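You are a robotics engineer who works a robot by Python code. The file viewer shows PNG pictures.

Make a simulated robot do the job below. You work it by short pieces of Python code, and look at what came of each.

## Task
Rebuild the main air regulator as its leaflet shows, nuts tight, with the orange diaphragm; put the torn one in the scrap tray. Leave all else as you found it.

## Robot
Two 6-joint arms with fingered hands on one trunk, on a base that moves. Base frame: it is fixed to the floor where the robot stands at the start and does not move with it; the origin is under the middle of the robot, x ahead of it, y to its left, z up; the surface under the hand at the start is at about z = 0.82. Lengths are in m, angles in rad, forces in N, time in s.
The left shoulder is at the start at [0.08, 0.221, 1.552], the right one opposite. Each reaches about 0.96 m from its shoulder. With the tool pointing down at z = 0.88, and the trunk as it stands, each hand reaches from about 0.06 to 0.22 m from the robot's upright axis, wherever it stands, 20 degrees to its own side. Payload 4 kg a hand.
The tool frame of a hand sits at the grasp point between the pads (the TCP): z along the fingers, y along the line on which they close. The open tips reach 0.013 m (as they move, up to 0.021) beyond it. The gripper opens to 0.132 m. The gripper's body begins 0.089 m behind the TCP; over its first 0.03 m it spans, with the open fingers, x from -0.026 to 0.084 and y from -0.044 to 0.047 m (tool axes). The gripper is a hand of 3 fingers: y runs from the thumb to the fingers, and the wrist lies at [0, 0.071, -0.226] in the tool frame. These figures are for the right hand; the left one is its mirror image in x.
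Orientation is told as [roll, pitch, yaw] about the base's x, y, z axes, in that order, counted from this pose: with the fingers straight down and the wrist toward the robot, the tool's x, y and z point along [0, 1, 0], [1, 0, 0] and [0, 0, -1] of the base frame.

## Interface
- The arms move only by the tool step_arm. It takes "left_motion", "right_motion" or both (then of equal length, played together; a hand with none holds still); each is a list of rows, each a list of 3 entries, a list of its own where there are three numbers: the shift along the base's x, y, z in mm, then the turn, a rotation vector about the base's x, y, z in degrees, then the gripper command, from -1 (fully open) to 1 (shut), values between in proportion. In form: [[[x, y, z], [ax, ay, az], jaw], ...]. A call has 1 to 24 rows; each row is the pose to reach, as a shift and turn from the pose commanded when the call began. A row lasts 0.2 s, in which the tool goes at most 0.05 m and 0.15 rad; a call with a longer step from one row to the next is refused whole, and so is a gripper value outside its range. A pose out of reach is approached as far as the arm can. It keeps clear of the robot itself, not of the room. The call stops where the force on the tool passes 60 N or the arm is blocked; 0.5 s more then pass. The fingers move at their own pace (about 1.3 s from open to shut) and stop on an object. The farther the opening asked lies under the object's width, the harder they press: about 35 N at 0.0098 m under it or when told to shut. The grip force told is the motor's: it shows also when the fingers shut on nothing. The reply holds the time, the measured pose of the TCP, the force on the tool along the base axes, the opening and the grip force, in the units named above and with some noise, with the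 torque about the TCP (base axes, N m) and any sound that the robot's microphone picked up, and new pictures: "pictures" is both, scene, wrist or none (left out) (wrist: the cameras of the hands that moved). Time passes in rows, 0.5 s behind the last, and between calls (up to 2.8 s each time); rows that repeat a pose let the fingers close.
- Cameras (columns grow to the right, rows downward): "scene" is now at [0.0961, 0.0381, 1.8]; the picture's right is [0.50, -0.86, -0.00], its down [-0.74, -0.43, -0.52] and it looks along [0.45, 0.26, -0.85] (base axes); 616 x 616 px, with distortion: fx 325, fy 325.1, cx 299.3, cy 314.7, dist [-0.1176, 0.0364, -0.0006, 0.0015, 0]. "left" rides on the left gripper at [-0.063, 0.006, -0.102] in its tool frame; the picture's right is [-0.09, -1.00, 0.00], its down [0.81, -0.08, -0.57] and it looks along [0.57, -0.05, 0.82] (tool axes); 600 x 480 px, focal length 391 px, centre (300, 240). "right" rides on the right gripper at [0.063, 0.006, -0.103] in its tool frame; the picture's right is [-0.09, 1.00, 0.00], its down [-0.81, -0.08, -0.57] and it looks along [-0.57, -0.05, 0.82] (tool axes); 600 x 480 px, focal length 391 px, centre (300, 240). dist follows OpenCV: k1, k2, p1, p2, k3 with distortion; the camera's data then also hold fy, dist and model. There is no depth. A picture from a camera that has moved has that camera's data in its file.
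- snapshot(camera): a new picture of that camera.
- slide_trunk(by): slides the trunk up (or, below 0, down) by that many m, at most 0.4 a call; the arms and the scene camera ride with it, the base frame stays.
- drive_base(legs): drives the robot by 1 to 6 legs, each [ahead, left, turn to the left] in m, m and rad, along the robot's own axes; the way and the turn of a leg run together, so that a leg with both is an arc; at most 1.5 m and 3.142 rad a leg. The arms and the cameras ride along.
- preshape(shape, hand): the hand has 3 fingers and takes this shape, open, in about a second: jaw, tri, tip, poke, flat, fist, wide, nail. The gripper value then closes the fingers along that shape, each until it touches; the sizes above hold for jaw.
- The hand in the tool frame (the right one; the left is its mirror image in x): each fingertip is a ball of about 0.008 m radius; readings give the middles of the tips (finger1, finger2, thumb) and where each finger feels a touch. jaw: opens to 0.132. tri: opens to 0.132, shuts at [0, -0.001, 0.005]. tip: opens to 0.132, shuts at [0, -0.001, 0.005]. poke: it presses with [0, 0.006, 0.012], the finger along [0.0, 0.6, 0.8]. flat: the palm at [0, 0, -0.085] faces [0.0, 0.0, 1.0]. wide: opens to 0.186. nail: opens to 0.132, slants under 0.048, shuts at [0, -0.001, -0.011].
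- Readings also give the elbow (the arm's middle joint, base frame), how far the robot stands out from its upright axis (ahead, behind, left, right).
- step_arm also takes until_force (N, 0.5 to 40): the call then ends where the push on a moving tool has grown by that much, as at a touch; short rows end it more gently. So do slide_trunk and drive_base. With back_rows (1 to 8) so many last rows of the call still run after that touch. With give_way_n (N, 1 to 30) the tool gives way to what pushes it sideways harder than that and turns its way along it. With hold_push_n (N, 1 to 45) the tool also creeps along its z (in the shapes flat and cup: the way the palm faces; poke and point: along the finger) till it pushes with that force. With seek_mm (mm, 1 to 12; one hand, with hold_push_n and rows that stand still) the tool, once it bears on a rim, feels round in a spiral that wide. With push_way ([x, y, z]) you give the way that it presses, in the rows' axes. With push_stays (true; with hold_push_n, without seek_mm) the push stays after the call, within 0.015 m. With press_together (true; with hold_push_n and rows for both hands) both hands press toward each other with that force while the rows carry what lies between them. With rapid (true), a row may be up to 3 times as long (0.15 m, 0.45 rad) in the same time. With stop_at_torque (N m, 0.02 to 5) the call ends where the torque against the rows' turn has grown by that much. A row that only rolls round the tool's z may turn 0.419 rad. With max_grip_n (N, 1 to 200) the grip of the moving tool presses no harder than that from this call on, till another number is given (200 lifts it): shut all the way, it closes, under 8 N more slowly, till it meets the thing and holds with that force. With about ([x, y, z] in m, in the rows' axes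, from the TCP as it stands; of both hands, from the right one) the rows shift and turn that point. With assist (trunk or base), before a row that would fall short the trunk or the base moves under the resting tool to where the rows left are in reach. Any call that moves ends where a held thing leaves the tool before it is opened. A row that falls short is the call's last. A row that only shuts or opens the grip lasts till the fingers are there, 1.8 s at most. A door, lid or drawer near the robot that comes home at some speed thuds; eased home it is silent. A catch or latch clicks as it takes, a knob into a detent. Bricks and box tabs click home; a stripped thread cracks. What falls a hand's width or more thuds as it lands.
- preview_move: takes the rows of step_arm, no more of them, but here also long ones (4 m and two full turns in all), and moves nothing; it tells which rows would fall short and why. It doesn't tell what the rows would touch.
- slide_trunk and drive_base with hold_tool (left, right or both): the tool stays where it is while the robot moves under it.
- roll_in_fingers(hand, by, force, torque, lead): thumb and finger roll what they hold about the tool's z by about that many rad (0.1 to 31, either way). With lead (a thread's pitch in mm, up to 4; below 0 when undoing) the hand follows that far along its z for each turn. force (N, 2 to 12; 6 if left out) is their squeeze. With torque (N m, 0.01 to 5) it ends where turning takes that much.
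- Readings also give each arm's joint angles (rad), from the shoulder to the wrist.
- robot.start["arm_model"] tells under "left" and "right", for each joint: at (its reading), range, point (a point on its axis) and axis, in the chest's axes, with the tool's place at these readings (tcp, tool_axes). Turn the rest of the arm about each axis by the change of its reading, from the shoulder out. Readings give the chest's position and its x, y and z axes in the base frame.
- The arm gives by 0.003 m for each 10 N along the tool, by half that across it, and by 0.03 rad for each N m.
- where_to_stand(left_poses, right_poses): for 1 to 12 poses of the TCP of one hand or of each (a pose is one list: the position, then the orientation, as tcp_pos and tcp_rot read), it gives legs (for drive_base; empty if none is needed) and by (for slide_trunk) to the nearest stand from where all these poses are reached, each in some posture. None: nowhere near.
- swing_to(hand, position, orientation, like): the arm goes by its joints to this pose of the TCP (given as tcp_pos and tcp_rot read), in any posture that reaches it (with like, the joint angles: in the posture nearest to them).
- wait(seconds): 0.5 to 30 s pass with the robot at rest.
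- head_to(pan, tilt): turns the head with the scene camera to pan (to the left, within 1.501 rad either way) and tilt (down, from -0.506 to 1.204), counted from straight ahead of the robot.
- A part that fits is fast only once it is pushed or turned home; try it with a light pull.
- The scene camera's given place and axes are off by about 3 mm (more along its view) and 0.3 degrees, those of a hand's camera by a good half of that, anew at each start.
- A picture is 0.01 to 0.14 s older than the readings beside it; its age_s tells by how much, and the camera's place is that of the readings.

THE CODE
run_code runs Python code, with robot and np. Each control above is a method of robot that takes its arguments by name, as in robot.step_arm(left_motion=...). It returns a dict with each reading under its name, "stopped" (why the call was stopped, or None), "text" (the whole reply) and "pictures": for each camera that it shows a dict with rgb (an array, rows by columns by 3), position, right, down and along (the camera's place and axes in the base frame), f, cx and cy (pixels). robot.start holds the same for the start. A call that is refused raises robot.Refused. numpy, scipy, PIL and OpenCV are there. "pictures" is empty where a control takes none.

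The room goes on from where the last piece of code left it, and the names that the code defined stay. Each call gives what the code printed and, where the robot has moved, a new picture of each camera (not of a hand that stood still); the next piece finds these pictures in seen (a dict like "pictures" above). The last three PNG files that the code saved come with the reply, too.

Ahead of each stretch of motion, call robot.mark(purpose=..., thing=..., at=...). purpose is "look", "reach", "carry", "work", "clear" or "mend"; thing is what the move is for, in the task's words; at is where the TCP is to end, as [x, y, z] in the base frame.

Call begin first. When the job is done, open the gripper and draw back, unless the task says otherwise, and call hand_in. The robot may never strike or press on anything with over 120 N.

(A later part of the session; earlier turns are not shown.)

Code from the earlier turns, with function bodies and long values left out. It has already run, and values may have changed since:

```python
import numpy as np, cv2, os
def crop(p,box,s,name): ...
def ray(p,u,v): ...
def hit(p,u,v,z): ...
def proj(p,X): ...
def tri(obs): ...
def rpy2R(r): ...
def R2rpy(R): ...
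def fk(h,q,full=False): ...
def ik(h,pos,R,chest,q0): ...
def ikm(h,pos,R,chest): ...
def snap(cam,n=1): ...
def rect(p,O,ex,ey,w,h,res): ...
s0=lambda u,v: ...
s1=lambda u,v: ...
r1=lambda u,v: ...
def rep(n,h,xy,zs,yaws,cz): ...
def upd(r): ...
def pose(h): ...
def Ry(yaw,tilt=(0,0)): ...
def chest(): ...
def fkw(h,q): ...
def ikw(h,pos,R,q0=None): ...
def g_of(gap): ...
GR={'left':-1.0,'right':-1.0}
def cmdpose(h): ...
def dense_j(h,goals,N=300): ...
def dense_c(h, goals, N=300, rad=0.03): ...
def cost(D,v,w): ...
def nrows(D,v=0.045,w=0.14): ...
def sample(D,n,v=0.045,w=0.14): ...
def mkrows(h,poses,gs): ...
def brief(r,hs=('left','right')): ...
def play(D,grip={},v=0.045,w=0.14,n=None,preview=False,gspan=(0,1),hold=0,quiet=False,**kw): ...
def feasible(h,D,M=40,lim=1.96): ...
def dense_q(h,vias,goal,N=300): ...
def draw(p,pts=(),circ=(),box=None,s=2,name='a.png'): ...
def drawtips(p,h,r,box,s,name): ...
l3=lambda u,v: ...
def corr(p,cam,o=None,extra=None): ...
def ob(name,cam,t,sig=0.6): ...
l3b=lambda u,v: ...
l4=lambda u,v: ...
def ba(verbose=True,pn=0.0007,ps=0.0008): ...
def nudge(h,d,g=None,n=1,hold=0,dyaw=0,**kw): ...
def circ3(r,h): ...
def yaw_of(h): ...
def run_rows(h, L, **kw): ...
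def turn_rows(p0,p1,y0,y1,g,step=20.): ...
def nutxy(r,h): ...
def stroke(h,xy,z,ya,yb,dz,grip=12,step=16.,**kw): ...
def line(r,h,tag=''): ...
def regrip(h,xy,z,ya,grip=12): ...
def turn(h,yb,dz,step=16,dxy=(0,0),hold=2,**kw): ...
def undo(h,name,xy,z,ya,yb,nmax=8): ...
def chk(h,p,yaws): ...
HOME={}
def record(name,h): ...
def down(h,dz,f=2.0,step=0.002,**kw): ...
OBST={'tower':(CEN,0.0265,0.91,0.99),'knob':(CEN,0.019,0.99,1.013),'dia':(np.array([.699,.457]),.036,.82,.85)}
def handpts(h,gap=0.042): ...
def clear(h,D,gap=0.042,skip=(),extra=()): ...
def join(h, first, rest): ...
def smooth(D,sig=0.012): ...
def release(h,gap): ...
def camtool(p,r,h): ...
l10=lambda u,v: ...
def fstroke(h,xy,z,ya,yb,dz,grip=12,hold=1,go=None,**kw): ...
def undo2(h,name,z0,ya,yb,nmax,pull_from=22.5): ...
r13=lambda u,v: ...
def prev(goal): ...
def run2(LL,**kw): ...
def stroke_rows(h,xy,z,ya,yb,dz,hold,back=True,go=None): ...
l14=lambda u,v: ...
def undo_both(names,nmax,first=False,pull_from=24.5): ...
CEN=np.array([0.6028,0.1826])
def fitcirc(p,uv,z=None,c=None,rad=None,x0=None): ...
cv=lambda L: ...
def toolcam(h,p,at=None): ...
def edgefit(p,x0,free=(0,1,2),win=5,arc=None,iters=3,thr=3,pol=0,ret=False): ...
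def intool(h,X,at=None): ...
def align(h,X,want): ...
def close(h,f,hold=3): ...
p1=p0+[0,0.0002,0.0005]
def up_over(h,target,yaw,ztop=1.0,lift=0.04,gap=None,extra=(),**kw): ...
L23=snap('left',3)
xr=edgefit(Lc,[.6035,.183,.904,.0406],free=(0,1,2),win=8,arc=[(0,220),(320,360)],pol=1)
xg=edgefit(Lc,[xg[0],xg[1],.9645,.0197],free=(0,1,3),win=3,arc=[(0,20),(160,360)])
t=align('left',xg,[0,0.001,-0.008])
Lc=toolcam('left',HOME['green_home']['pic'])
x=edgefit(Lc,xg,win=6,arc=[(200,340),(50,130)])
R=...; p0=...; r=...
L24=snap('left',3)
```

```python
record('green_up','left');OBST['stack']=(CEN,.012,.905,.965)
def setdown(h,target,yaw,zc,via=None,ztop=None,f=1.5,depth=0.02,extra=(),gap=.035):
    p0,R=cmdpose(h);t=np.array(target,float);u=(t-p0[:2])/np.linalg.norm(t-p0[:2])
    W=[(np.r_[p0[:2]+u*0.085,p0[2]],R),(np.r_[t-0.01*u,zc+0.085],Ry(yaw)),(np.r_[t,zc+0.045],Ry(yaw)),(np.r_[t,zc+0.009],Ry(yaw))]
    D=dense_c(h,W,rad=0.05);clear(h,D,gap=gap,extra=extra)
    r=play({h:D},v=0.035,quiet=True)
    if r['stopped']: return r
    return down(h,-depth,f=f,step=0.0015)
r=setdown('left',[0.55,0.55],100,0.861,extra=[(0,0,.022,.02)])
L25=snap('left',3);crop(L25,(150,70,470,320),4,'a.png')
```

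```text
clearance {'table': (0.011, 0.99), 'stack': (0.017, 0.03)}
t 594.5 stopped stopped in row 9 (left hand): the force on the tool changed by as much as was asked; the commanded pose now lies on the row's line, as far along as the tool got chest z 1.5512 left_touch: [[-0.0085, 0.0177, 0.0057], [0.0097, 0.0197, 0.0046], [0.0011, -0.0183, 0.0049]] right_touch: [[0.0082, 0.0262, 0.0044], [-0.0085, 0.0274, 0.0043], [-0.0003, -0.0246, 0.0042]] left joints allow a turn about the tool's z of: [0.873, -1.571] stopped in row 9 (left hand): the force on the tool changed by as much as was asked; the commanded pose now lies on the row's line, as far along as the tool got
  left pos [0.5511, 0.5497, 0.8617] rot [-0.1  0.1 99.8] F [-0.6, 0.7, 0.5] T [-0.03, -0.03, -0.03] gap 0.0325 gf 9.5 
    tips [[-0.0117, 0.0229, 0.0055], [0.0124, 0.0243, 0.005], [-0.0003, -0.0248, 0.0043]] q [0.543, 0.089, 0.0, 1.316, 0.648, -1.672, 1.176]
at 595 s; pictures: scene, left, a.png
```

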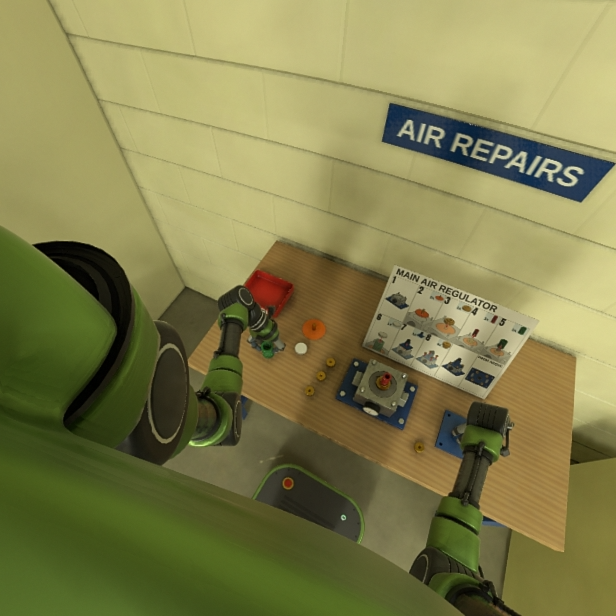

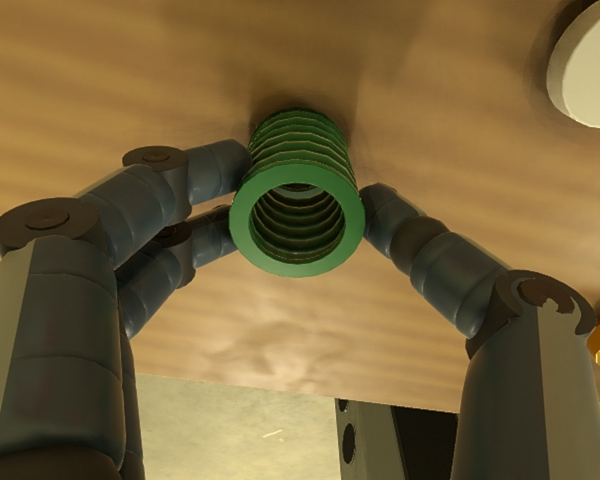

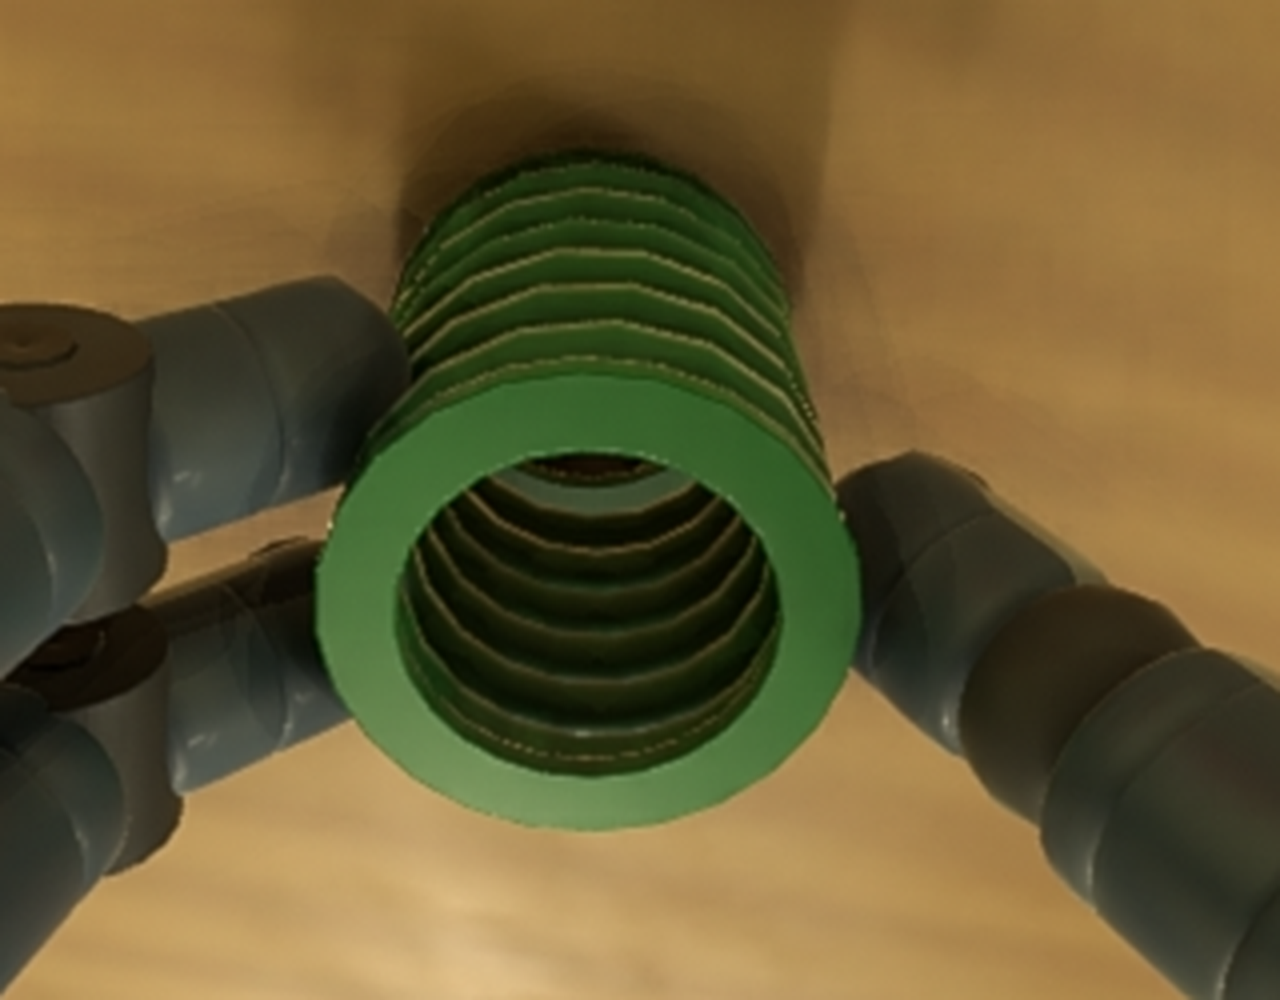

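```python
p0,R=cmdpose('left')
robot.mark(purpose="clear",thing="green spring",at=(p0+[0,0,0.04]).round(4).tolist())
r=release('left',0.047);record('green_tab','left');OBST['green']=(p0[:2],.02,.82,.87)
robot.mark(purpose="reach",thing="red spring",at=[0.603,0.183,0.956])
r=up_over('left',[0.6025,0.1825,0.99],100,ztop=0.995,gap=0.036,lift=0.05)
L26=snap('left',3);Lc=toolcam('left',L26)
xr=edgefit(Lc,[.6025,.183,.905,.0406],free=(0,1,2),win=8,arc=[(0,220),(320,360)],pol=1);print(intool('left',xr))
xg=edgefit(Lc,[xr[0],xr[1],xr[2]+0.0587,.0112],free=(0,1,3),win=6,arc=[(0,20),(160,360)]);print(intool('left',xg))
draw(Lc,[],[(xg[:3],xg[3]),(xr[:3],xr[3])],box=(190,20,420,250),s=5)
```

```text
clearance {'table': (0.028, 0.0), 'stack': (0.013, 0.97), 'green': (-0.003, 0.0)}
t 599.8 stopped None chest z 1.5519 right_touch: [[0.0086, 0.0259, 0.0052], [-0.0095, 0.0278, 0.0045], [0.0002, -0.0247, 0.0043]] left joints allow a turn about the tool's z of: [1.047, -0.698]
  left pos [0.6004, 0.1828, 0.9918] rot [-0.1 -0.1 99.7] F [-0.3, -0.5, 0.2] T [0.03, 0.0, -0.01] gap 0.0388 gf 0.0 
    tips [[-0.0111, 0.0275, 0.005], [0.0116, 0.0268, 0.0055], [-0.0002, -0.0282, 0.0043]] q [-0.382, 0.119, 0.0, 1.658, 0.588, -1.395, 2.131]
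fit [0.6047 0.1832 0.9045 0.0406] n 58 med res mm 0.11
[-0.0023  0.0003  0.0855]
fit [0.6049 0.1833 0.9632 0.011 ] n 54 med res mm 0.1
[-0.0025  0.0004  0.0268]
at 600 s; pictures: scene, left, a.png
```

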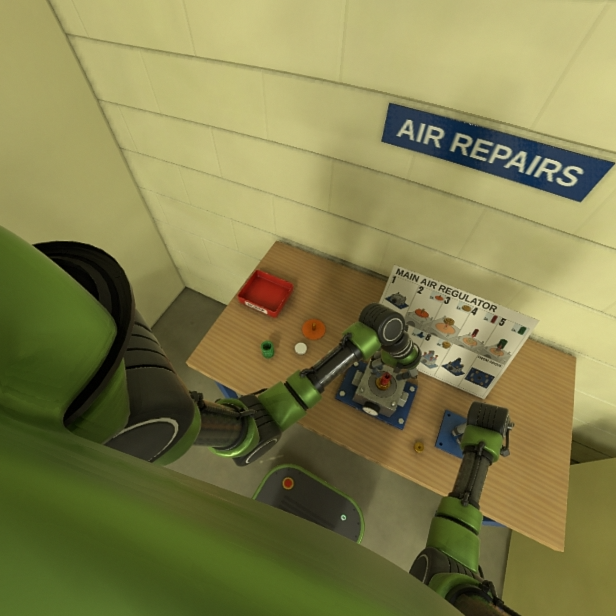

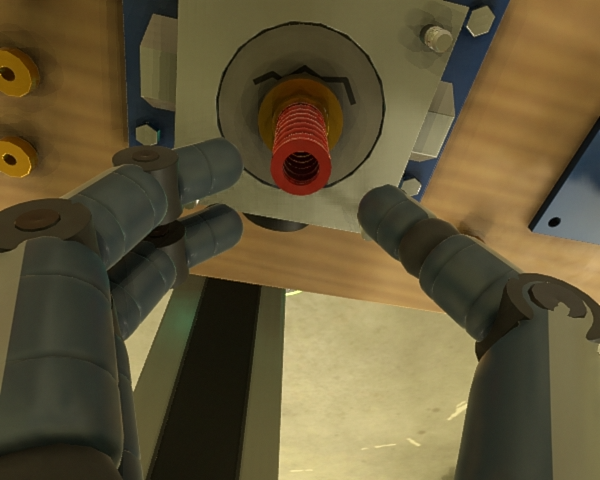

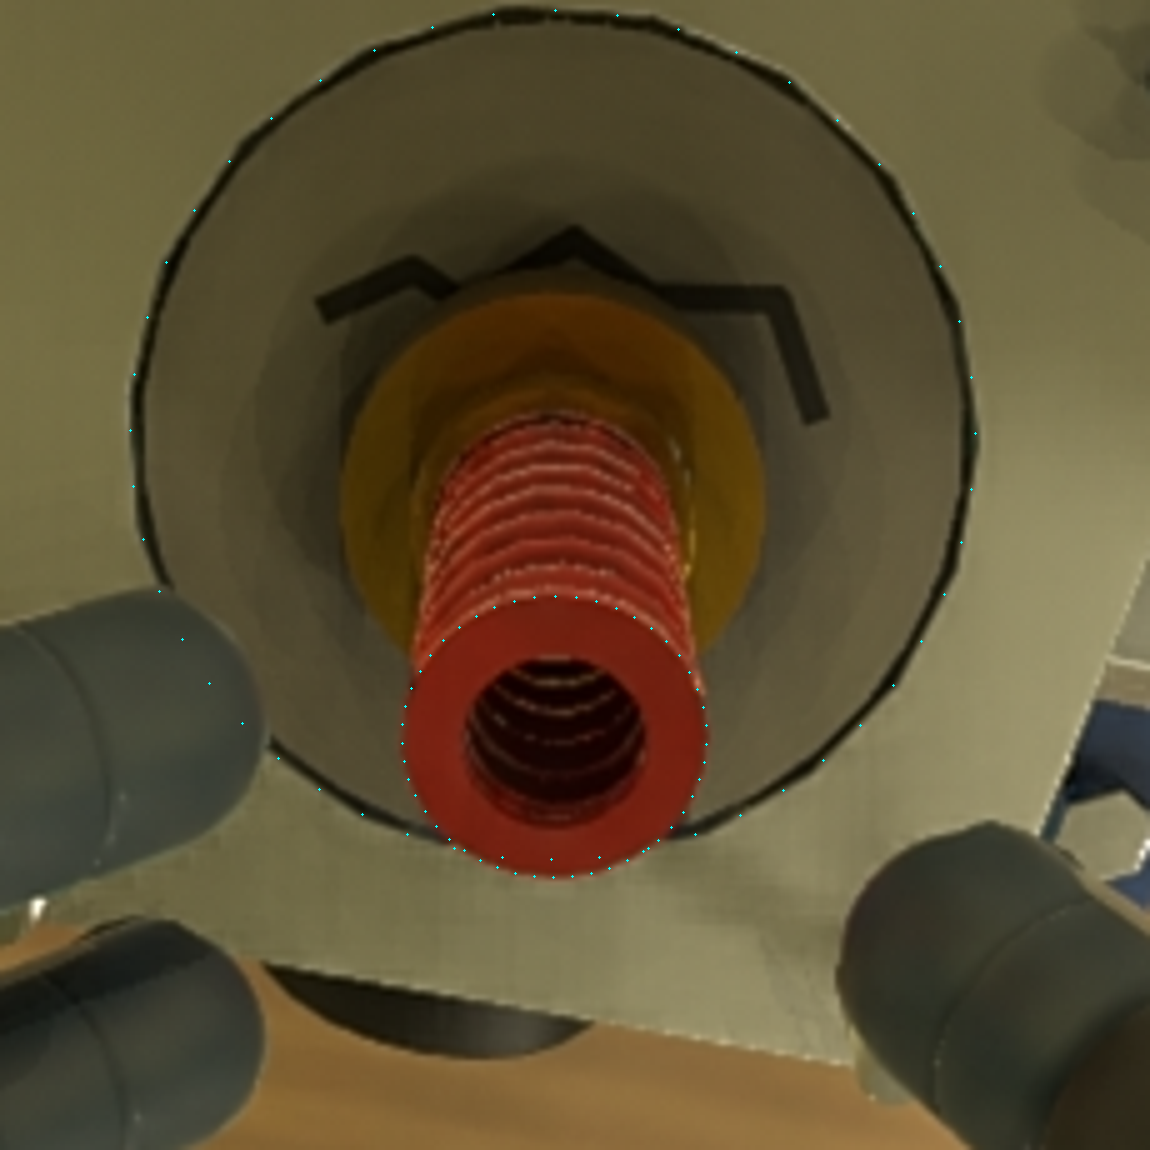

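```python
t=align('left',xg,[0,0.002,-0.008]);print(t)
r=play({'left':dense_c('left',[(t+[0,0,0.022],Ry(100)),(t,Ry(100))],rad=.008)},v=0.012,grip={'left':g_of(0.029)},gspan=(0.4,1),quiet=True)
r=close('left',7);record('red_home','left')
Lc=toolcam('left',HOME['red_home']['pic']);x=edgefit(Lc,xg,win=6,arc=[(180,360)]);HOME['red_home']['x']=intool('left',x);print(HOME['red_home']['x'])
crop(HOME['red_home']['pic'],(150,70,470,320),4,'b.png')
if np.linalg.norm(circ3(r,'left')[0]-[0,.002])<0.003:
    robot.mark(purpose="carry",thing="red spring",at=[0.52,0.45,0.857])
    p0,R=cmdpose('left')
    r=run_rows('left',[(p0+[0,0,z],R,1.0) for z in (.003,.008,.015,.023,.032,.040,.045)]);brief(r,['left'])
L27=snap('left',3);crop(L27,(150,20,470,300),4,'a.png')
```

```text
[0.6053 0.1813 0.9552]
grip t602.9  pos [0.6028, 0.1813, 0.9538] err [-2.5 -0.  -1.4] rot [-0.1 -0.1 99.8] Fm [0.04, -0.16, 0.19] T [-0.01, -0.02, -0.03] gf 5.9 nut [0.6022 0.1842] c [0.2 3. ] rad 17.6
   touch [[-0.0073, 0.0105, 0.0051], [0.0071, 0.0122, 0.0047], [0.001, -0.0074, 0.0041]] gap 0.0143
fit [0.604  0.1848 0.965  0.011 ] n 46 med res mm 0.06
[ 0.0006  0.0036 -0.0099]
t 604.8 stopped None chest z 1.5519 left_touch: [[-0.0081, 0.0106, 0.0044], [0.0082, 0.0114, 0.0047], [0.0002, -0.0078, 0.0041]] right_touch: [[0.0087, 0.0263, 0.005], [-0.0088, 0.0261, 0.0055], [-0.0003, -0.0248, 0.0043]] left joints allow a turn about the tool's z of: [1.047, -0.698]
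  left pos [0.6054, 0.1825, 0.9988] rot [-0.1 -0.1 99.8] F [-0.4, -0.4, 0.8] T [-0.01, 0.01, 0.01] gap 0.0149 gf 7.0 
    tips [[-0.0123, 0.0151, 0.0054], [0.0119, 0.0161, 0.0056], [0.0001, -0.0146, 0.0039]] q [-0.38, 0.133, 0.0, 1.669, 0.586, -1.415, 2.143]
at 605 s; pictures: scene, left, b.png, a.png
```

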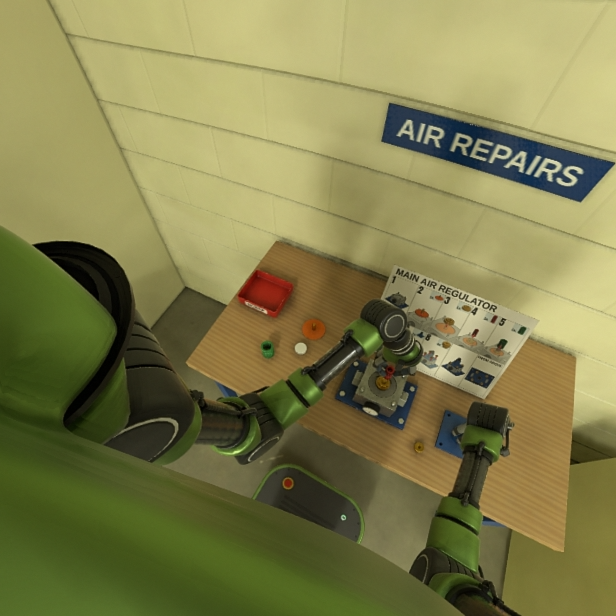

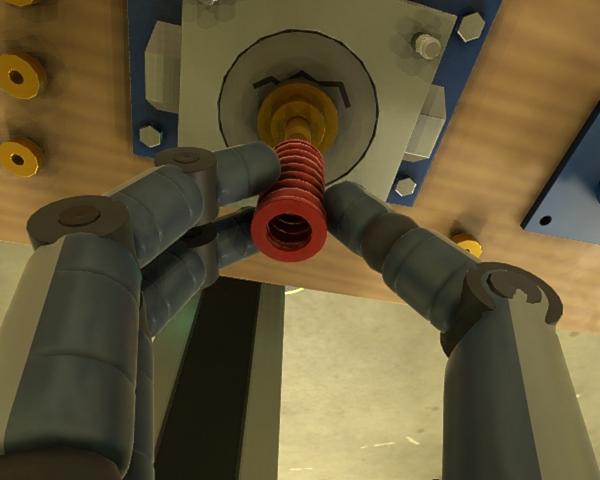

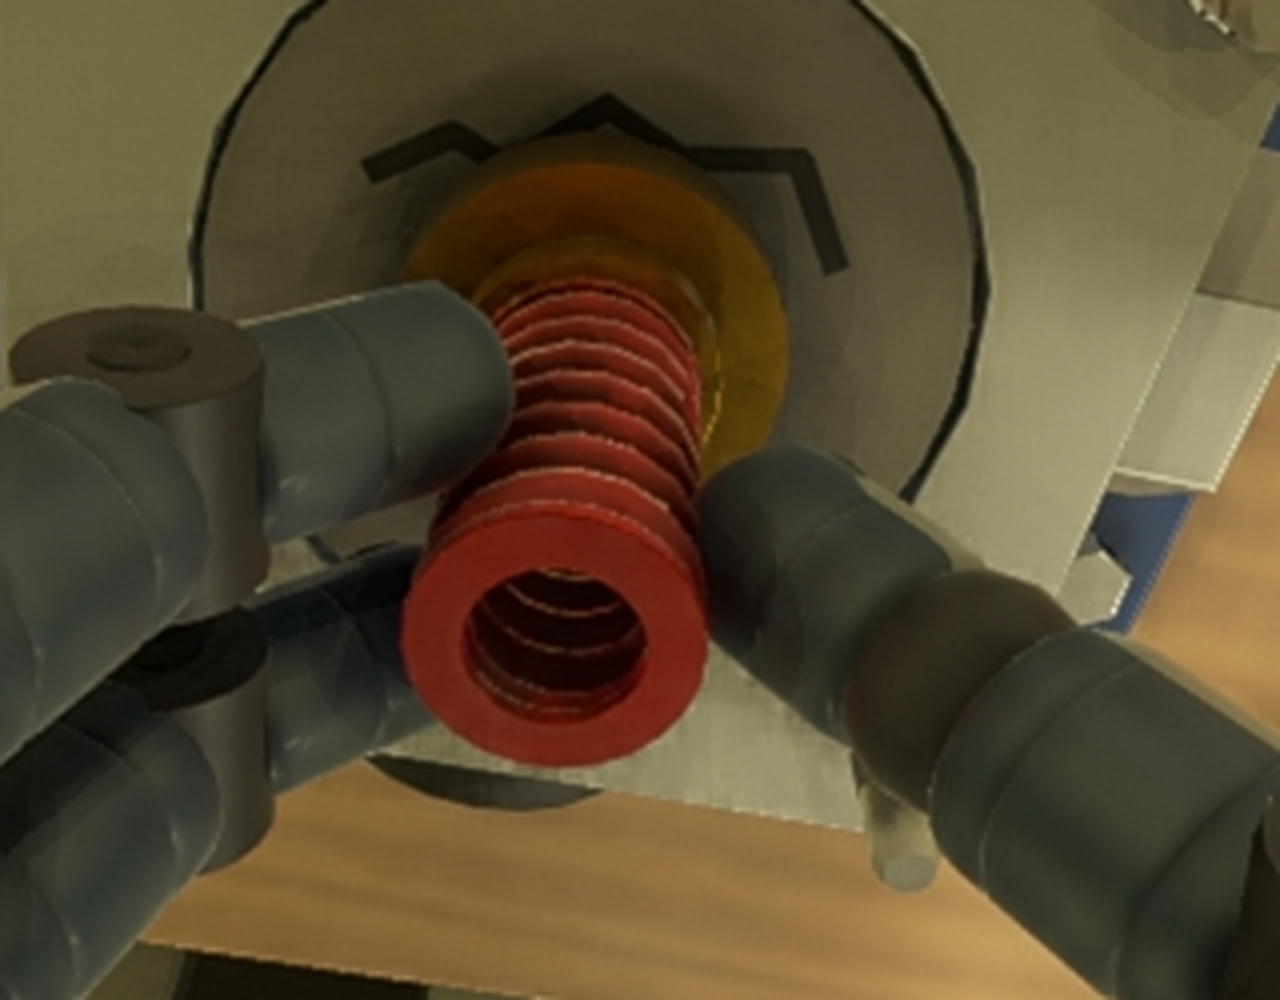

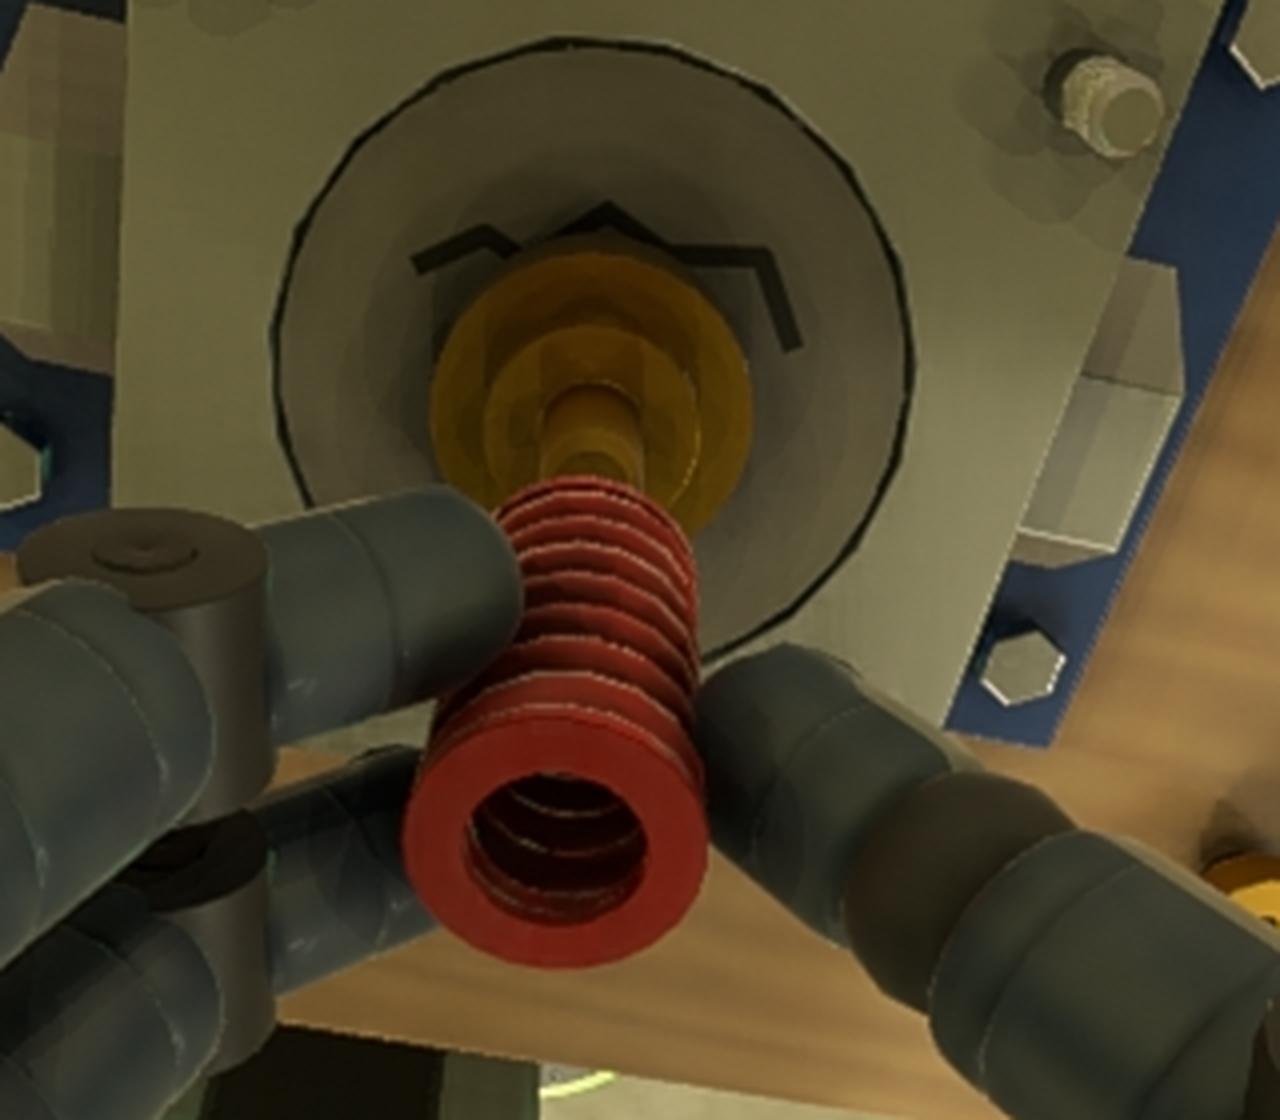

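```python
record('red_up','left');OBST['stack']=(CEN,.007,.905,.94)
r=setdown('left',[0.52,0.45],100,0.855,extra=[(0,0,.024,.012)],gap=.02)
L28=snap('left',3);crop(L28,(150,70,470,320),4,'a.png')
```

```text
clearance {'table': (0.01, 0.99), 'stack': (0.024, 0.0)}
t 611.0 stopped stopped in row 9 (left hand): the force on the tool changed by as much as was asked; the commanded pose now lies on the row's line, as far along as the tool got chest z 1.5522 left_touch: [[-0.0082, 0.0104, 0.0039], [0.0077, 0.0108, 0.0052], [0.0, -0.0075, 0.0036]] right_touch: [[0.009, 0.026, 0.0055], [-0.0095, 0.0277, 0.0047], [-0.0001, -0.025, 0.0039]] left joints allow a turn about the tool's z of: [1.047, -1.396] stopped in row 9 (left hand): the force on the tool changed by as much as was asked; the commanded pose now lies on the row's line, as far along as the tool got
  left pos [0.5203, 0.4495, 0.8545] rot [ 0.2 -0.2 99.9] F [0.5, 0.8, 0.2] T [-0.03, 0.0, -0.03] gap 0.0148 gf 7.4 
    tips [[-0.012, 0.0149, 0.0039], [0.0122, 0.0146, 0.0058], [0.0, -0.015, 0.0041]] q [0.33, -0.098, 0.0, 1.503, 0.686, -1.545, 1.344]
at 611 s; pictures: scene, left, a.png
```

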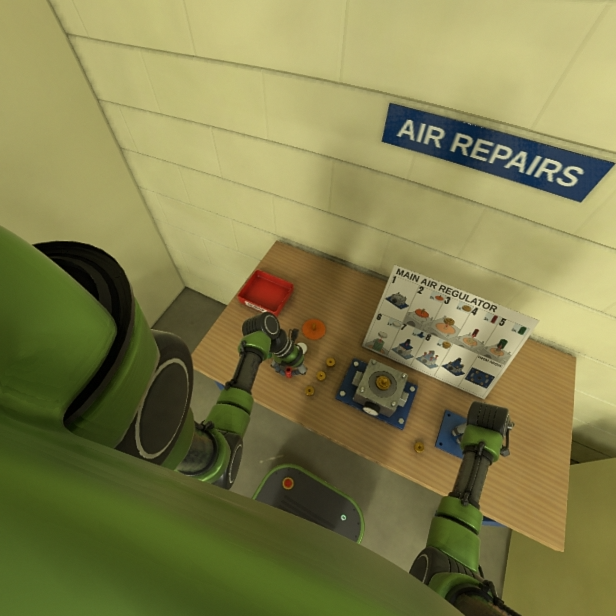

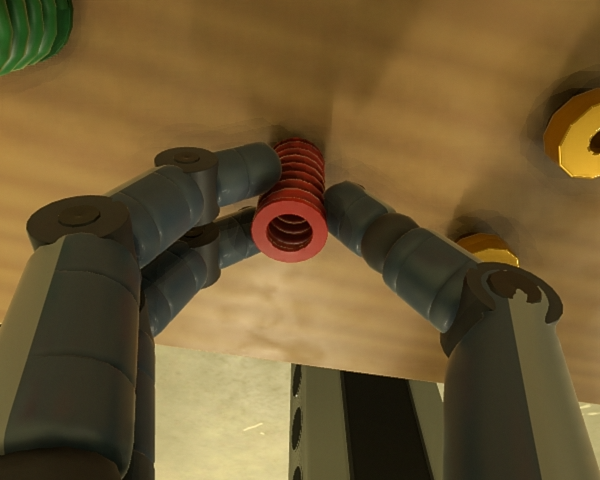

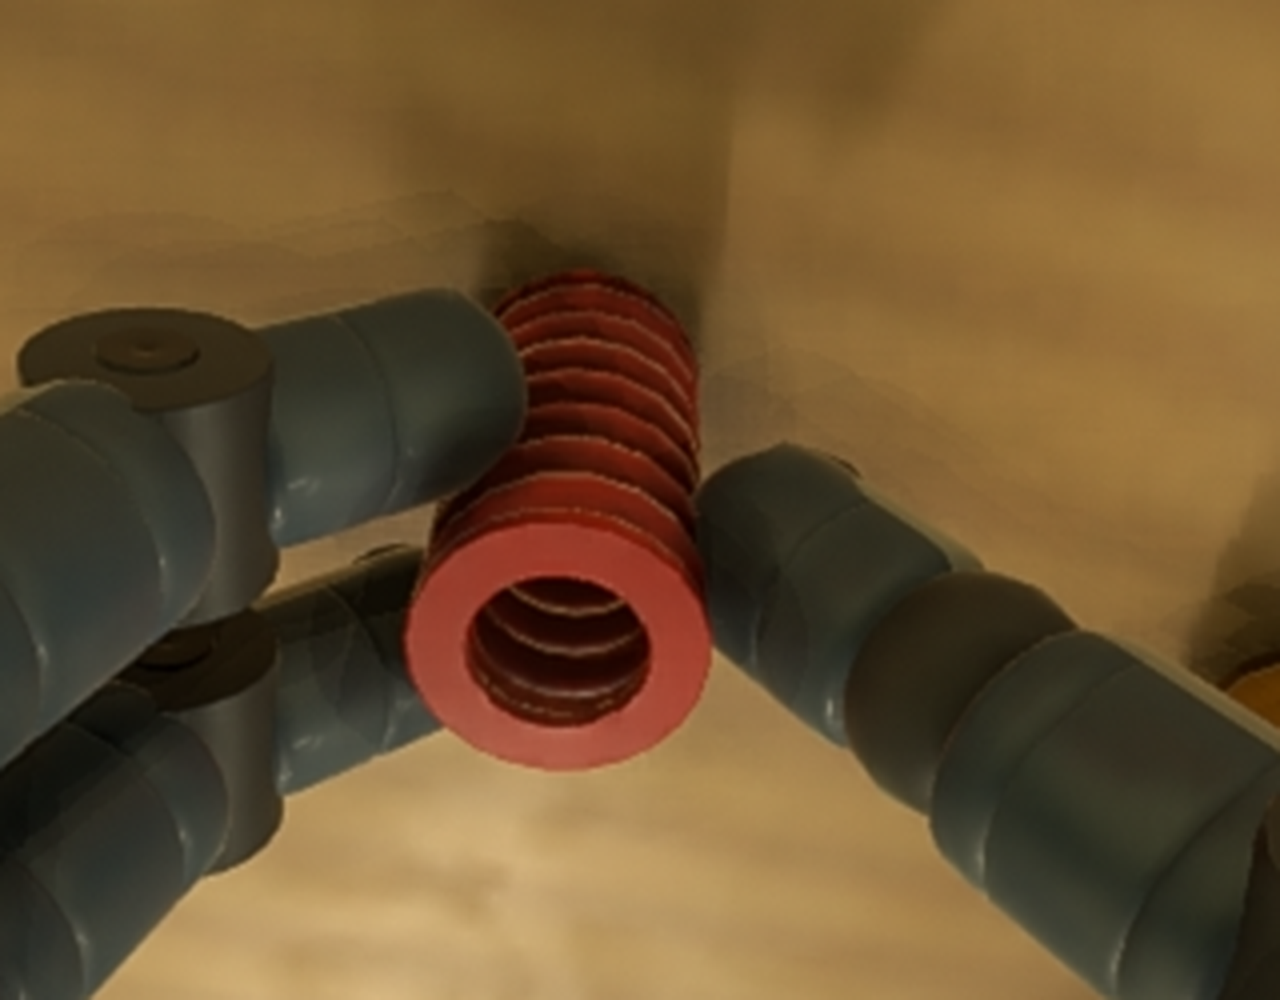

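```python
p0,R=cmdpose('left')
robot.mark(purpose="clear",thing="red spring",at=(p0+[0,0,0.04]).round(4).tolist())
r=release('left',0.032);record('red_tab','left');OBST['red']=(p0[:2]+[0,.002],.011,.82,.865)
crop(HOME['red_tab']['pic'],(150,70,470,320),3,'b.png')
robot.mark(purpose="reach",thing="spring seat",at=[0.603,0.183,0.919])
r=up_over('left',[0.6035,0.1820,0.96],100,ztop=0.97,gap=0.05,lift=0.05)
L29=snap('left',3);Lc=toolcam('left',L29)
xr=edgefit(Lc,[.6025,.183,.905,.0406],free=(0,1,2),win=8,arc=[(0,150),(215,325)],pol=1);print(intool('left',xr))
xs=edgefit(Lc,[xr[0],xr[1],xr[2]+0.010,.0195],free=(0,1,3),win=4,arc=[(0,360)]);print(intool('left',xs))
draw(Lc,[],[(xs[:3],xs[3]),(xr[:3],xr[3])],box=(190,20,420,250),s=5)
```

```text
clearance {'table': (0.021, 0.0), 'body': (0.033, 0.99), 'nBL': (0.038, 0.99), 'tFL': (0.033, 0.0), 'nFL': (0.03, 0.96), 'stack': (0.011, 0.93), 'green': (0.031, 0.01), 'red': (0.013, 0.0)}
t 615.1 stopped None chest z 1.5516 right_touch: [[0.0096, 0.0263, 0.0047], [-0.0092, 0.0267, 0.0047], [0.0001, -0.0243, 0.004]] left joints allow a turn about the tool's z of: [1.222, -0.698]
  left pos [0.6034, 0.1827, 0.9603] rot [  0.1  -0.1 100.3] F [-0.1, -1.0, -1.1] T [0.0, 0.0, 0.04] gap 0.049 gf 0.1 
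    tips [[-0.0119, 0.032, 0.006], [0.0117, 0.033, 0.005], [0.0005, -0.0338, 0.0046]] q [-0.382, 0.12, 0.0, 1.571, 0.595, -1.321, 2.091]
fit [0.6042 0.1813 0.904  0.0406] n 64 med res mm 0.14
[-0.0006 -0.0008  0.056 ]
fit [0.6047 0.1816 0.914  0.0196] n 90 med res mm 0.09
[-0.0011 -0.0006  0.046 ]
at 615 s; pictures: scene, left, b.png, a.png
```

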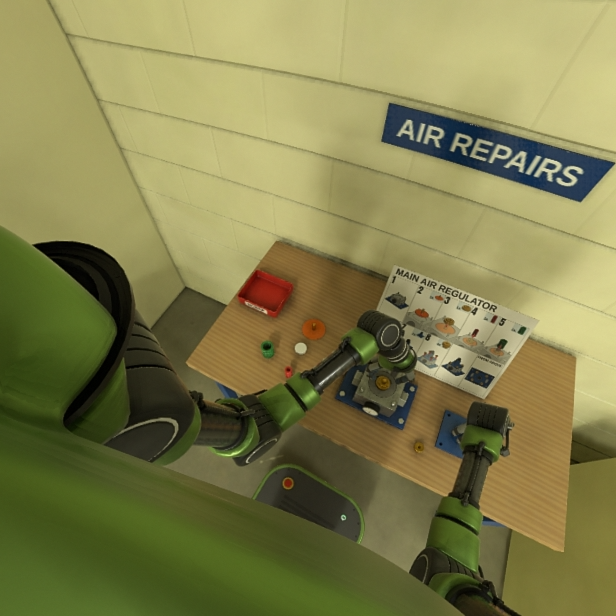

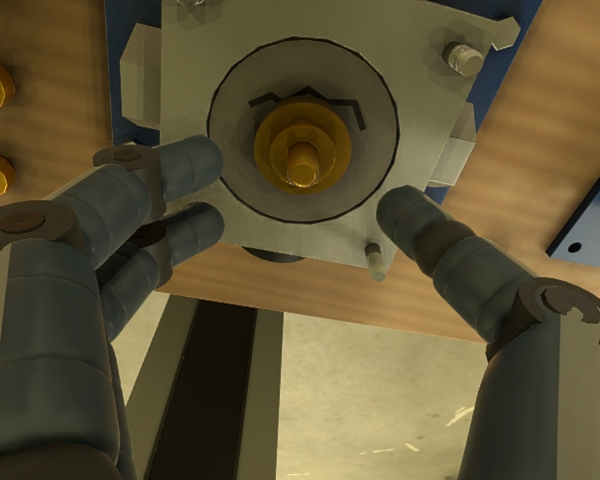

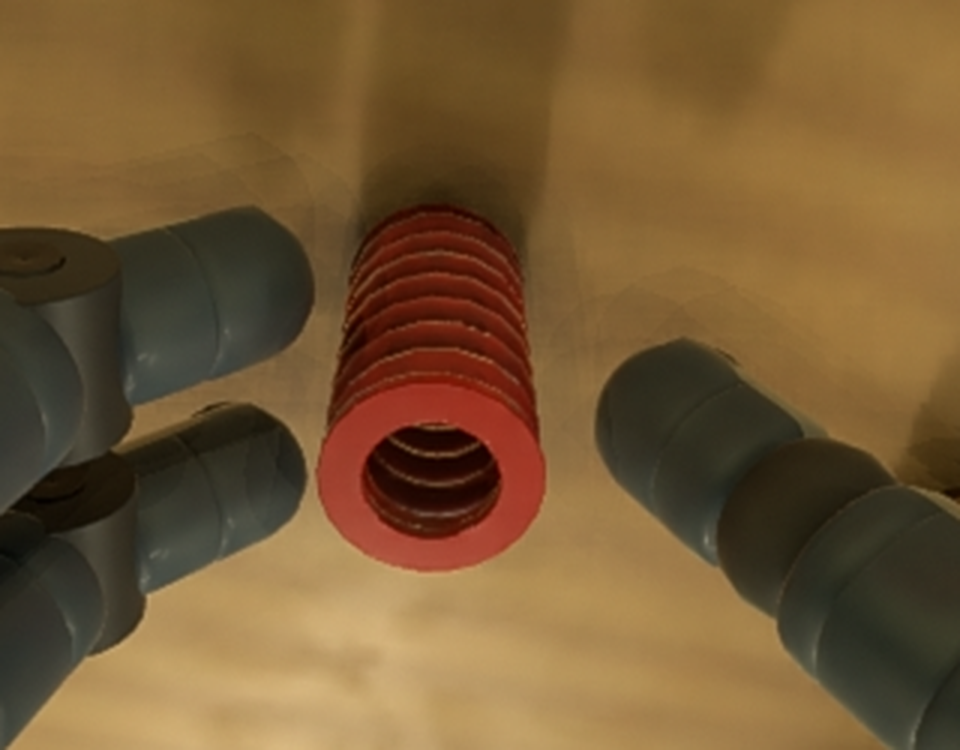

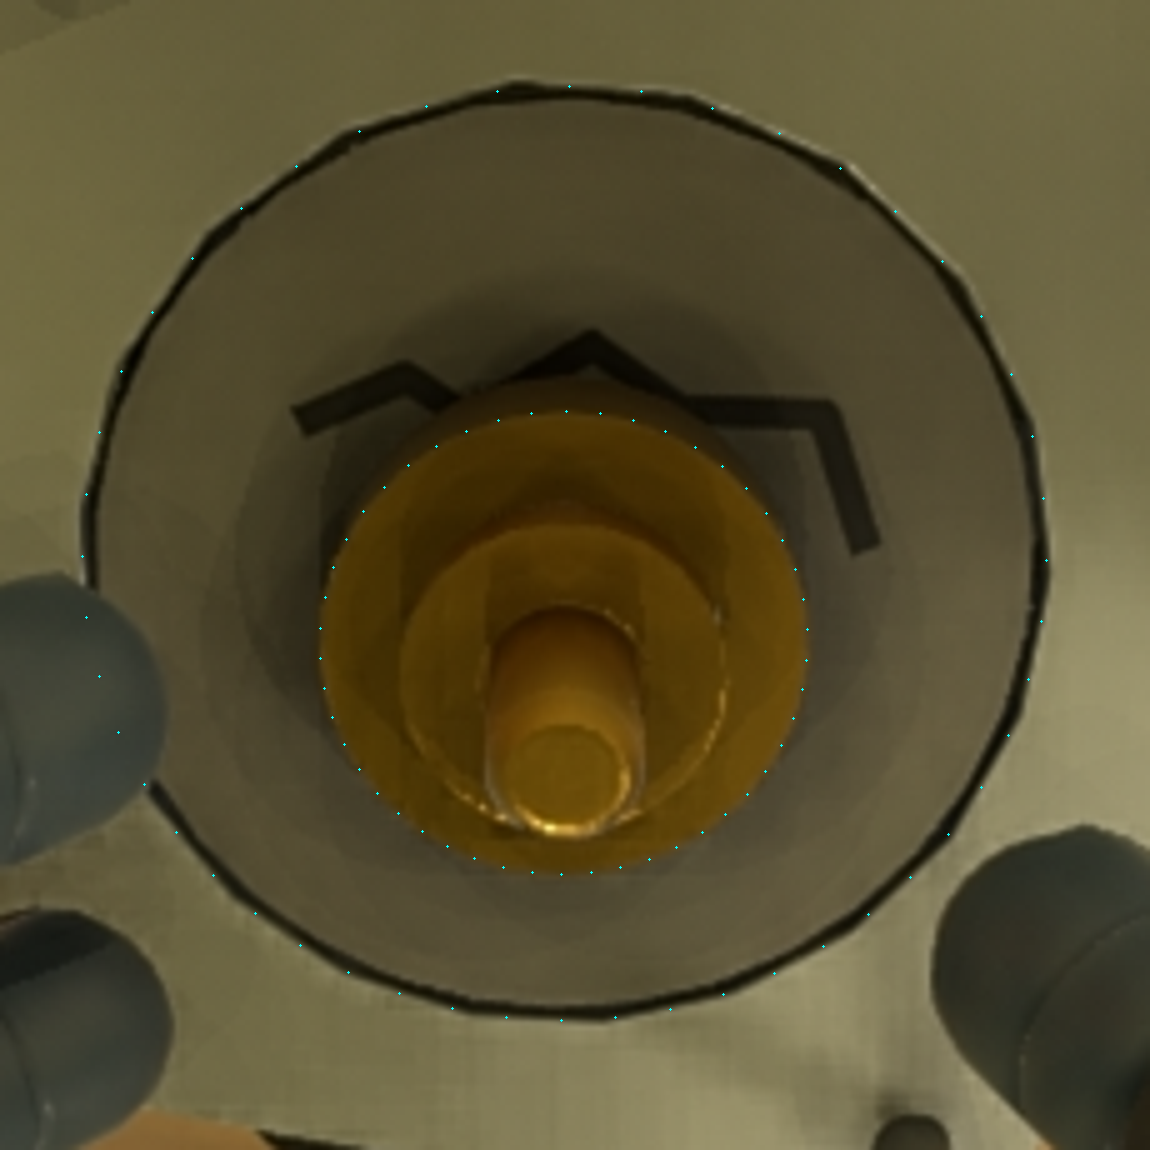

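```python
t=align('left',xs,[0,0.0012,0.008]);print(t)
r=play({'left':dense_c('left',[(t+[0,0,0.016],Ry(100)),(t,Ry(100))],rad=.008)},v=0.012,grip={'left':g_of(0.045)},gspan=(0.4,1),quiet=True)
r=down('left',-0.009,f=1.5,step=0.001)
L30=snap('left',3);Lc=toolcam('left',L30)
xs2=edgefit(Lc,xs,free=(0,1,2),win=6);print(intool('left',xs2))
draw(Lc,[],[(xs2[:3],xs2[3])],box=(150,70,470,320),s=4)
```

```text
[0.6049 0.1804 0.922 ]
t 618.3 stopped stopped in row 6 (left hand): the force on the tool changed by as much as was asked; the commanded pose now lies on the row's line, as far along as the tool got chest z 1.5516 right_touch: [[0.0092, 0.026, 0.0052], [-0.0091, 0.026, 0.0048], [0.0004, -0.0255, 0.0043]] left joints allow a turn about the tool's z of: [1.571, -0.698] stopped in row 6 (left hand): the force on the tool changed by as much as was asked; the commanded pose now lies on the row's line, as far along as the tool got
  left pos [0.603, 0.1796, 0.9174] rot [  0.    0.  100.3] F [0.2, 0.5, -0.3] T [0.01, 0.01, -0.05] gap 0.0449 gf 0.0 
    tips [[-0.012, 0.0317, 0.0055], [0.0121, 0.0295, 0.006], [0.0003, -0.0321, 0.0039]] q [-0.386, 0.133, 0.0, 1.433, 0.618, -1.213, 2.019]
fit [0.6024 0.1828 0.9129 0.0196] n 84 med res mm 0.07
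[0.     0.0032 0.0045]
at 618 s; pictures: scene, left, a.png
```

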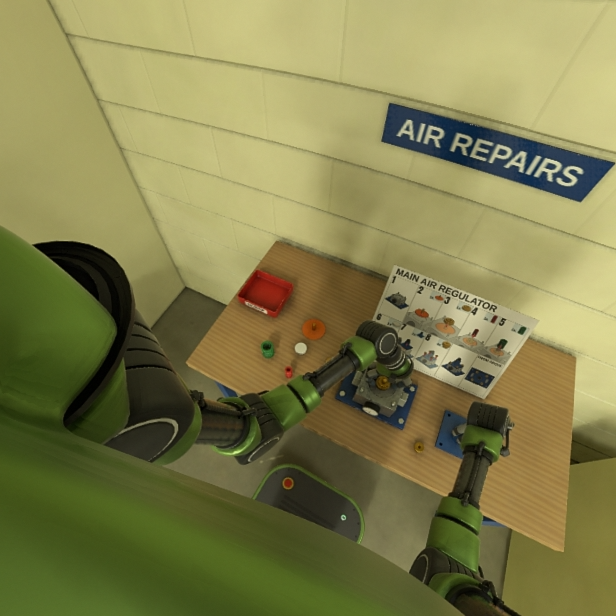

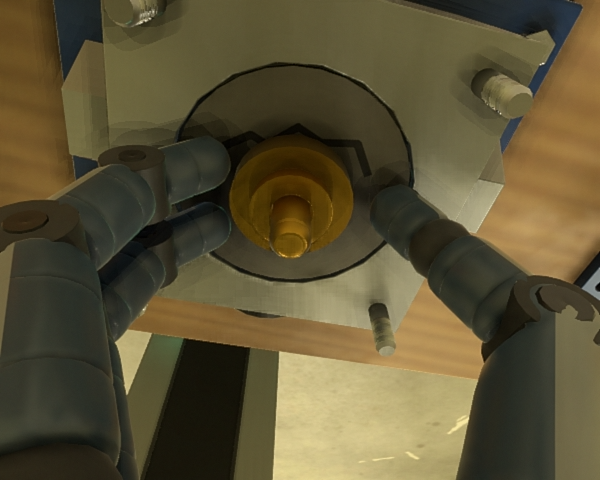

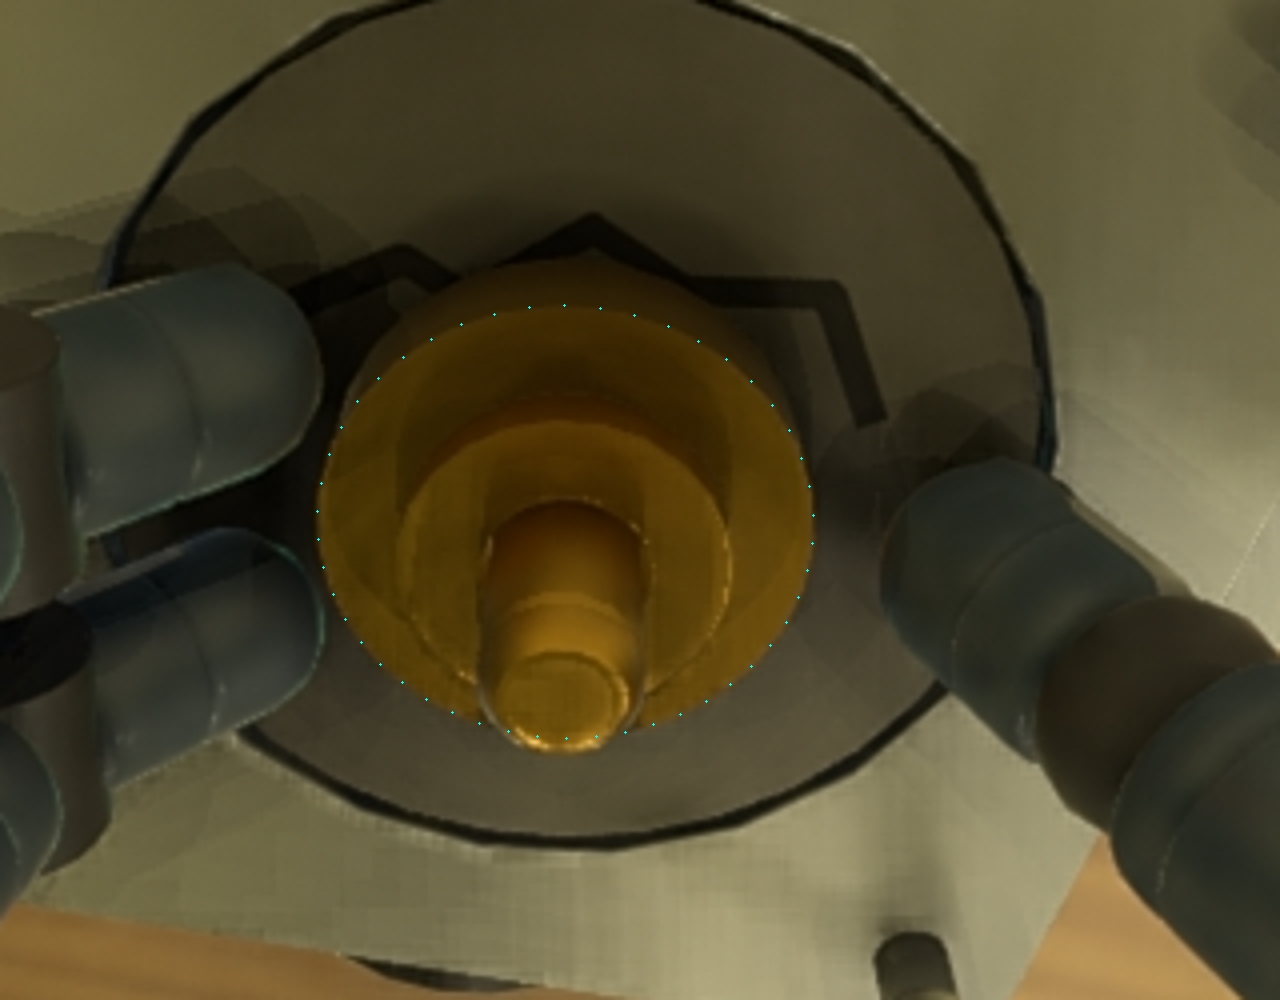

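```python
p0,R=cmdpose('left');t=p0+R@np.array([0,0.0018,0.001])
r=run_rows('left',[(t,R,GR['left'])]*3);brief(r,['left'])
r=close('left',8);record('seat_home','left')
Lc=toolcam('left',HOME['seat_home']['pic']);x=edgefit(Lc,xs2,win=6,arc=[(200,340),(50,130)]);HOME['seat_home']['x']=intool('left',x);print(HOME['seat_home']['x'])
draw(Lc,[],[(x[:3],x[3])],box=(150,70,470,320),s=4)
```

```text
t 619.0 stopped None chest z 1.5504 left_mean force: [-0.52, -0.77, 2.19] left_touch: [[-0.0123, 0.0294, 0.0149], [0.0109, 0.0294, 0.0151], [-0.0004, -0.0347, 0.015]] right_mean force: [-0.08, 0.46, -3.63] right_touch: [[0.0085, 0.0262, 0.005], [-0.0086, 0.0272, 0.0047], [0.0001, -0.0248, 0.0042]] left joints allow a turn about the tool's z of: [1.571, -0.698]
  left pos [0.6036, 0.1811, 0.919] rot [  0.    0.  100.3] F [-0.4, -1.2, 2.3] T [-0.02, 0.0, 0.01] gap 0.045 gf 0.0 
    tips [[-0.0119, 0.0298, 0.005], [0.0121, 0.0295, 0.006], [0.0003, -0.0321, 0.0039]] q [-0.382, 0.133, 0.0, 1.433, 0.62, -1.215, 2.014]
grip t620.3  pos [0.6041, 0.1822, 0.9181] err [1.4 0.8 1.7] rot [  0.    0.  100.3] Fm [0.12, -0.44, 1.96] T [0.01, 0.0, 0.02] gf 5.3 nut [0.6021 0.1831] c [1.8 1.2] rad 25.6
   touch [[-0.0085, 0.0183, 0.007], [0.0106, 0.02, 0.008], [0.0012, -0.0195, 0.0056]] gap 0.0334
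fit [0.6018 0.1826 0.9124 0.0196] n 44 med res mm 0.06
[0.0006 0.0014 0.004 ]
at 620 s; pictures: scene, left, a.png
```

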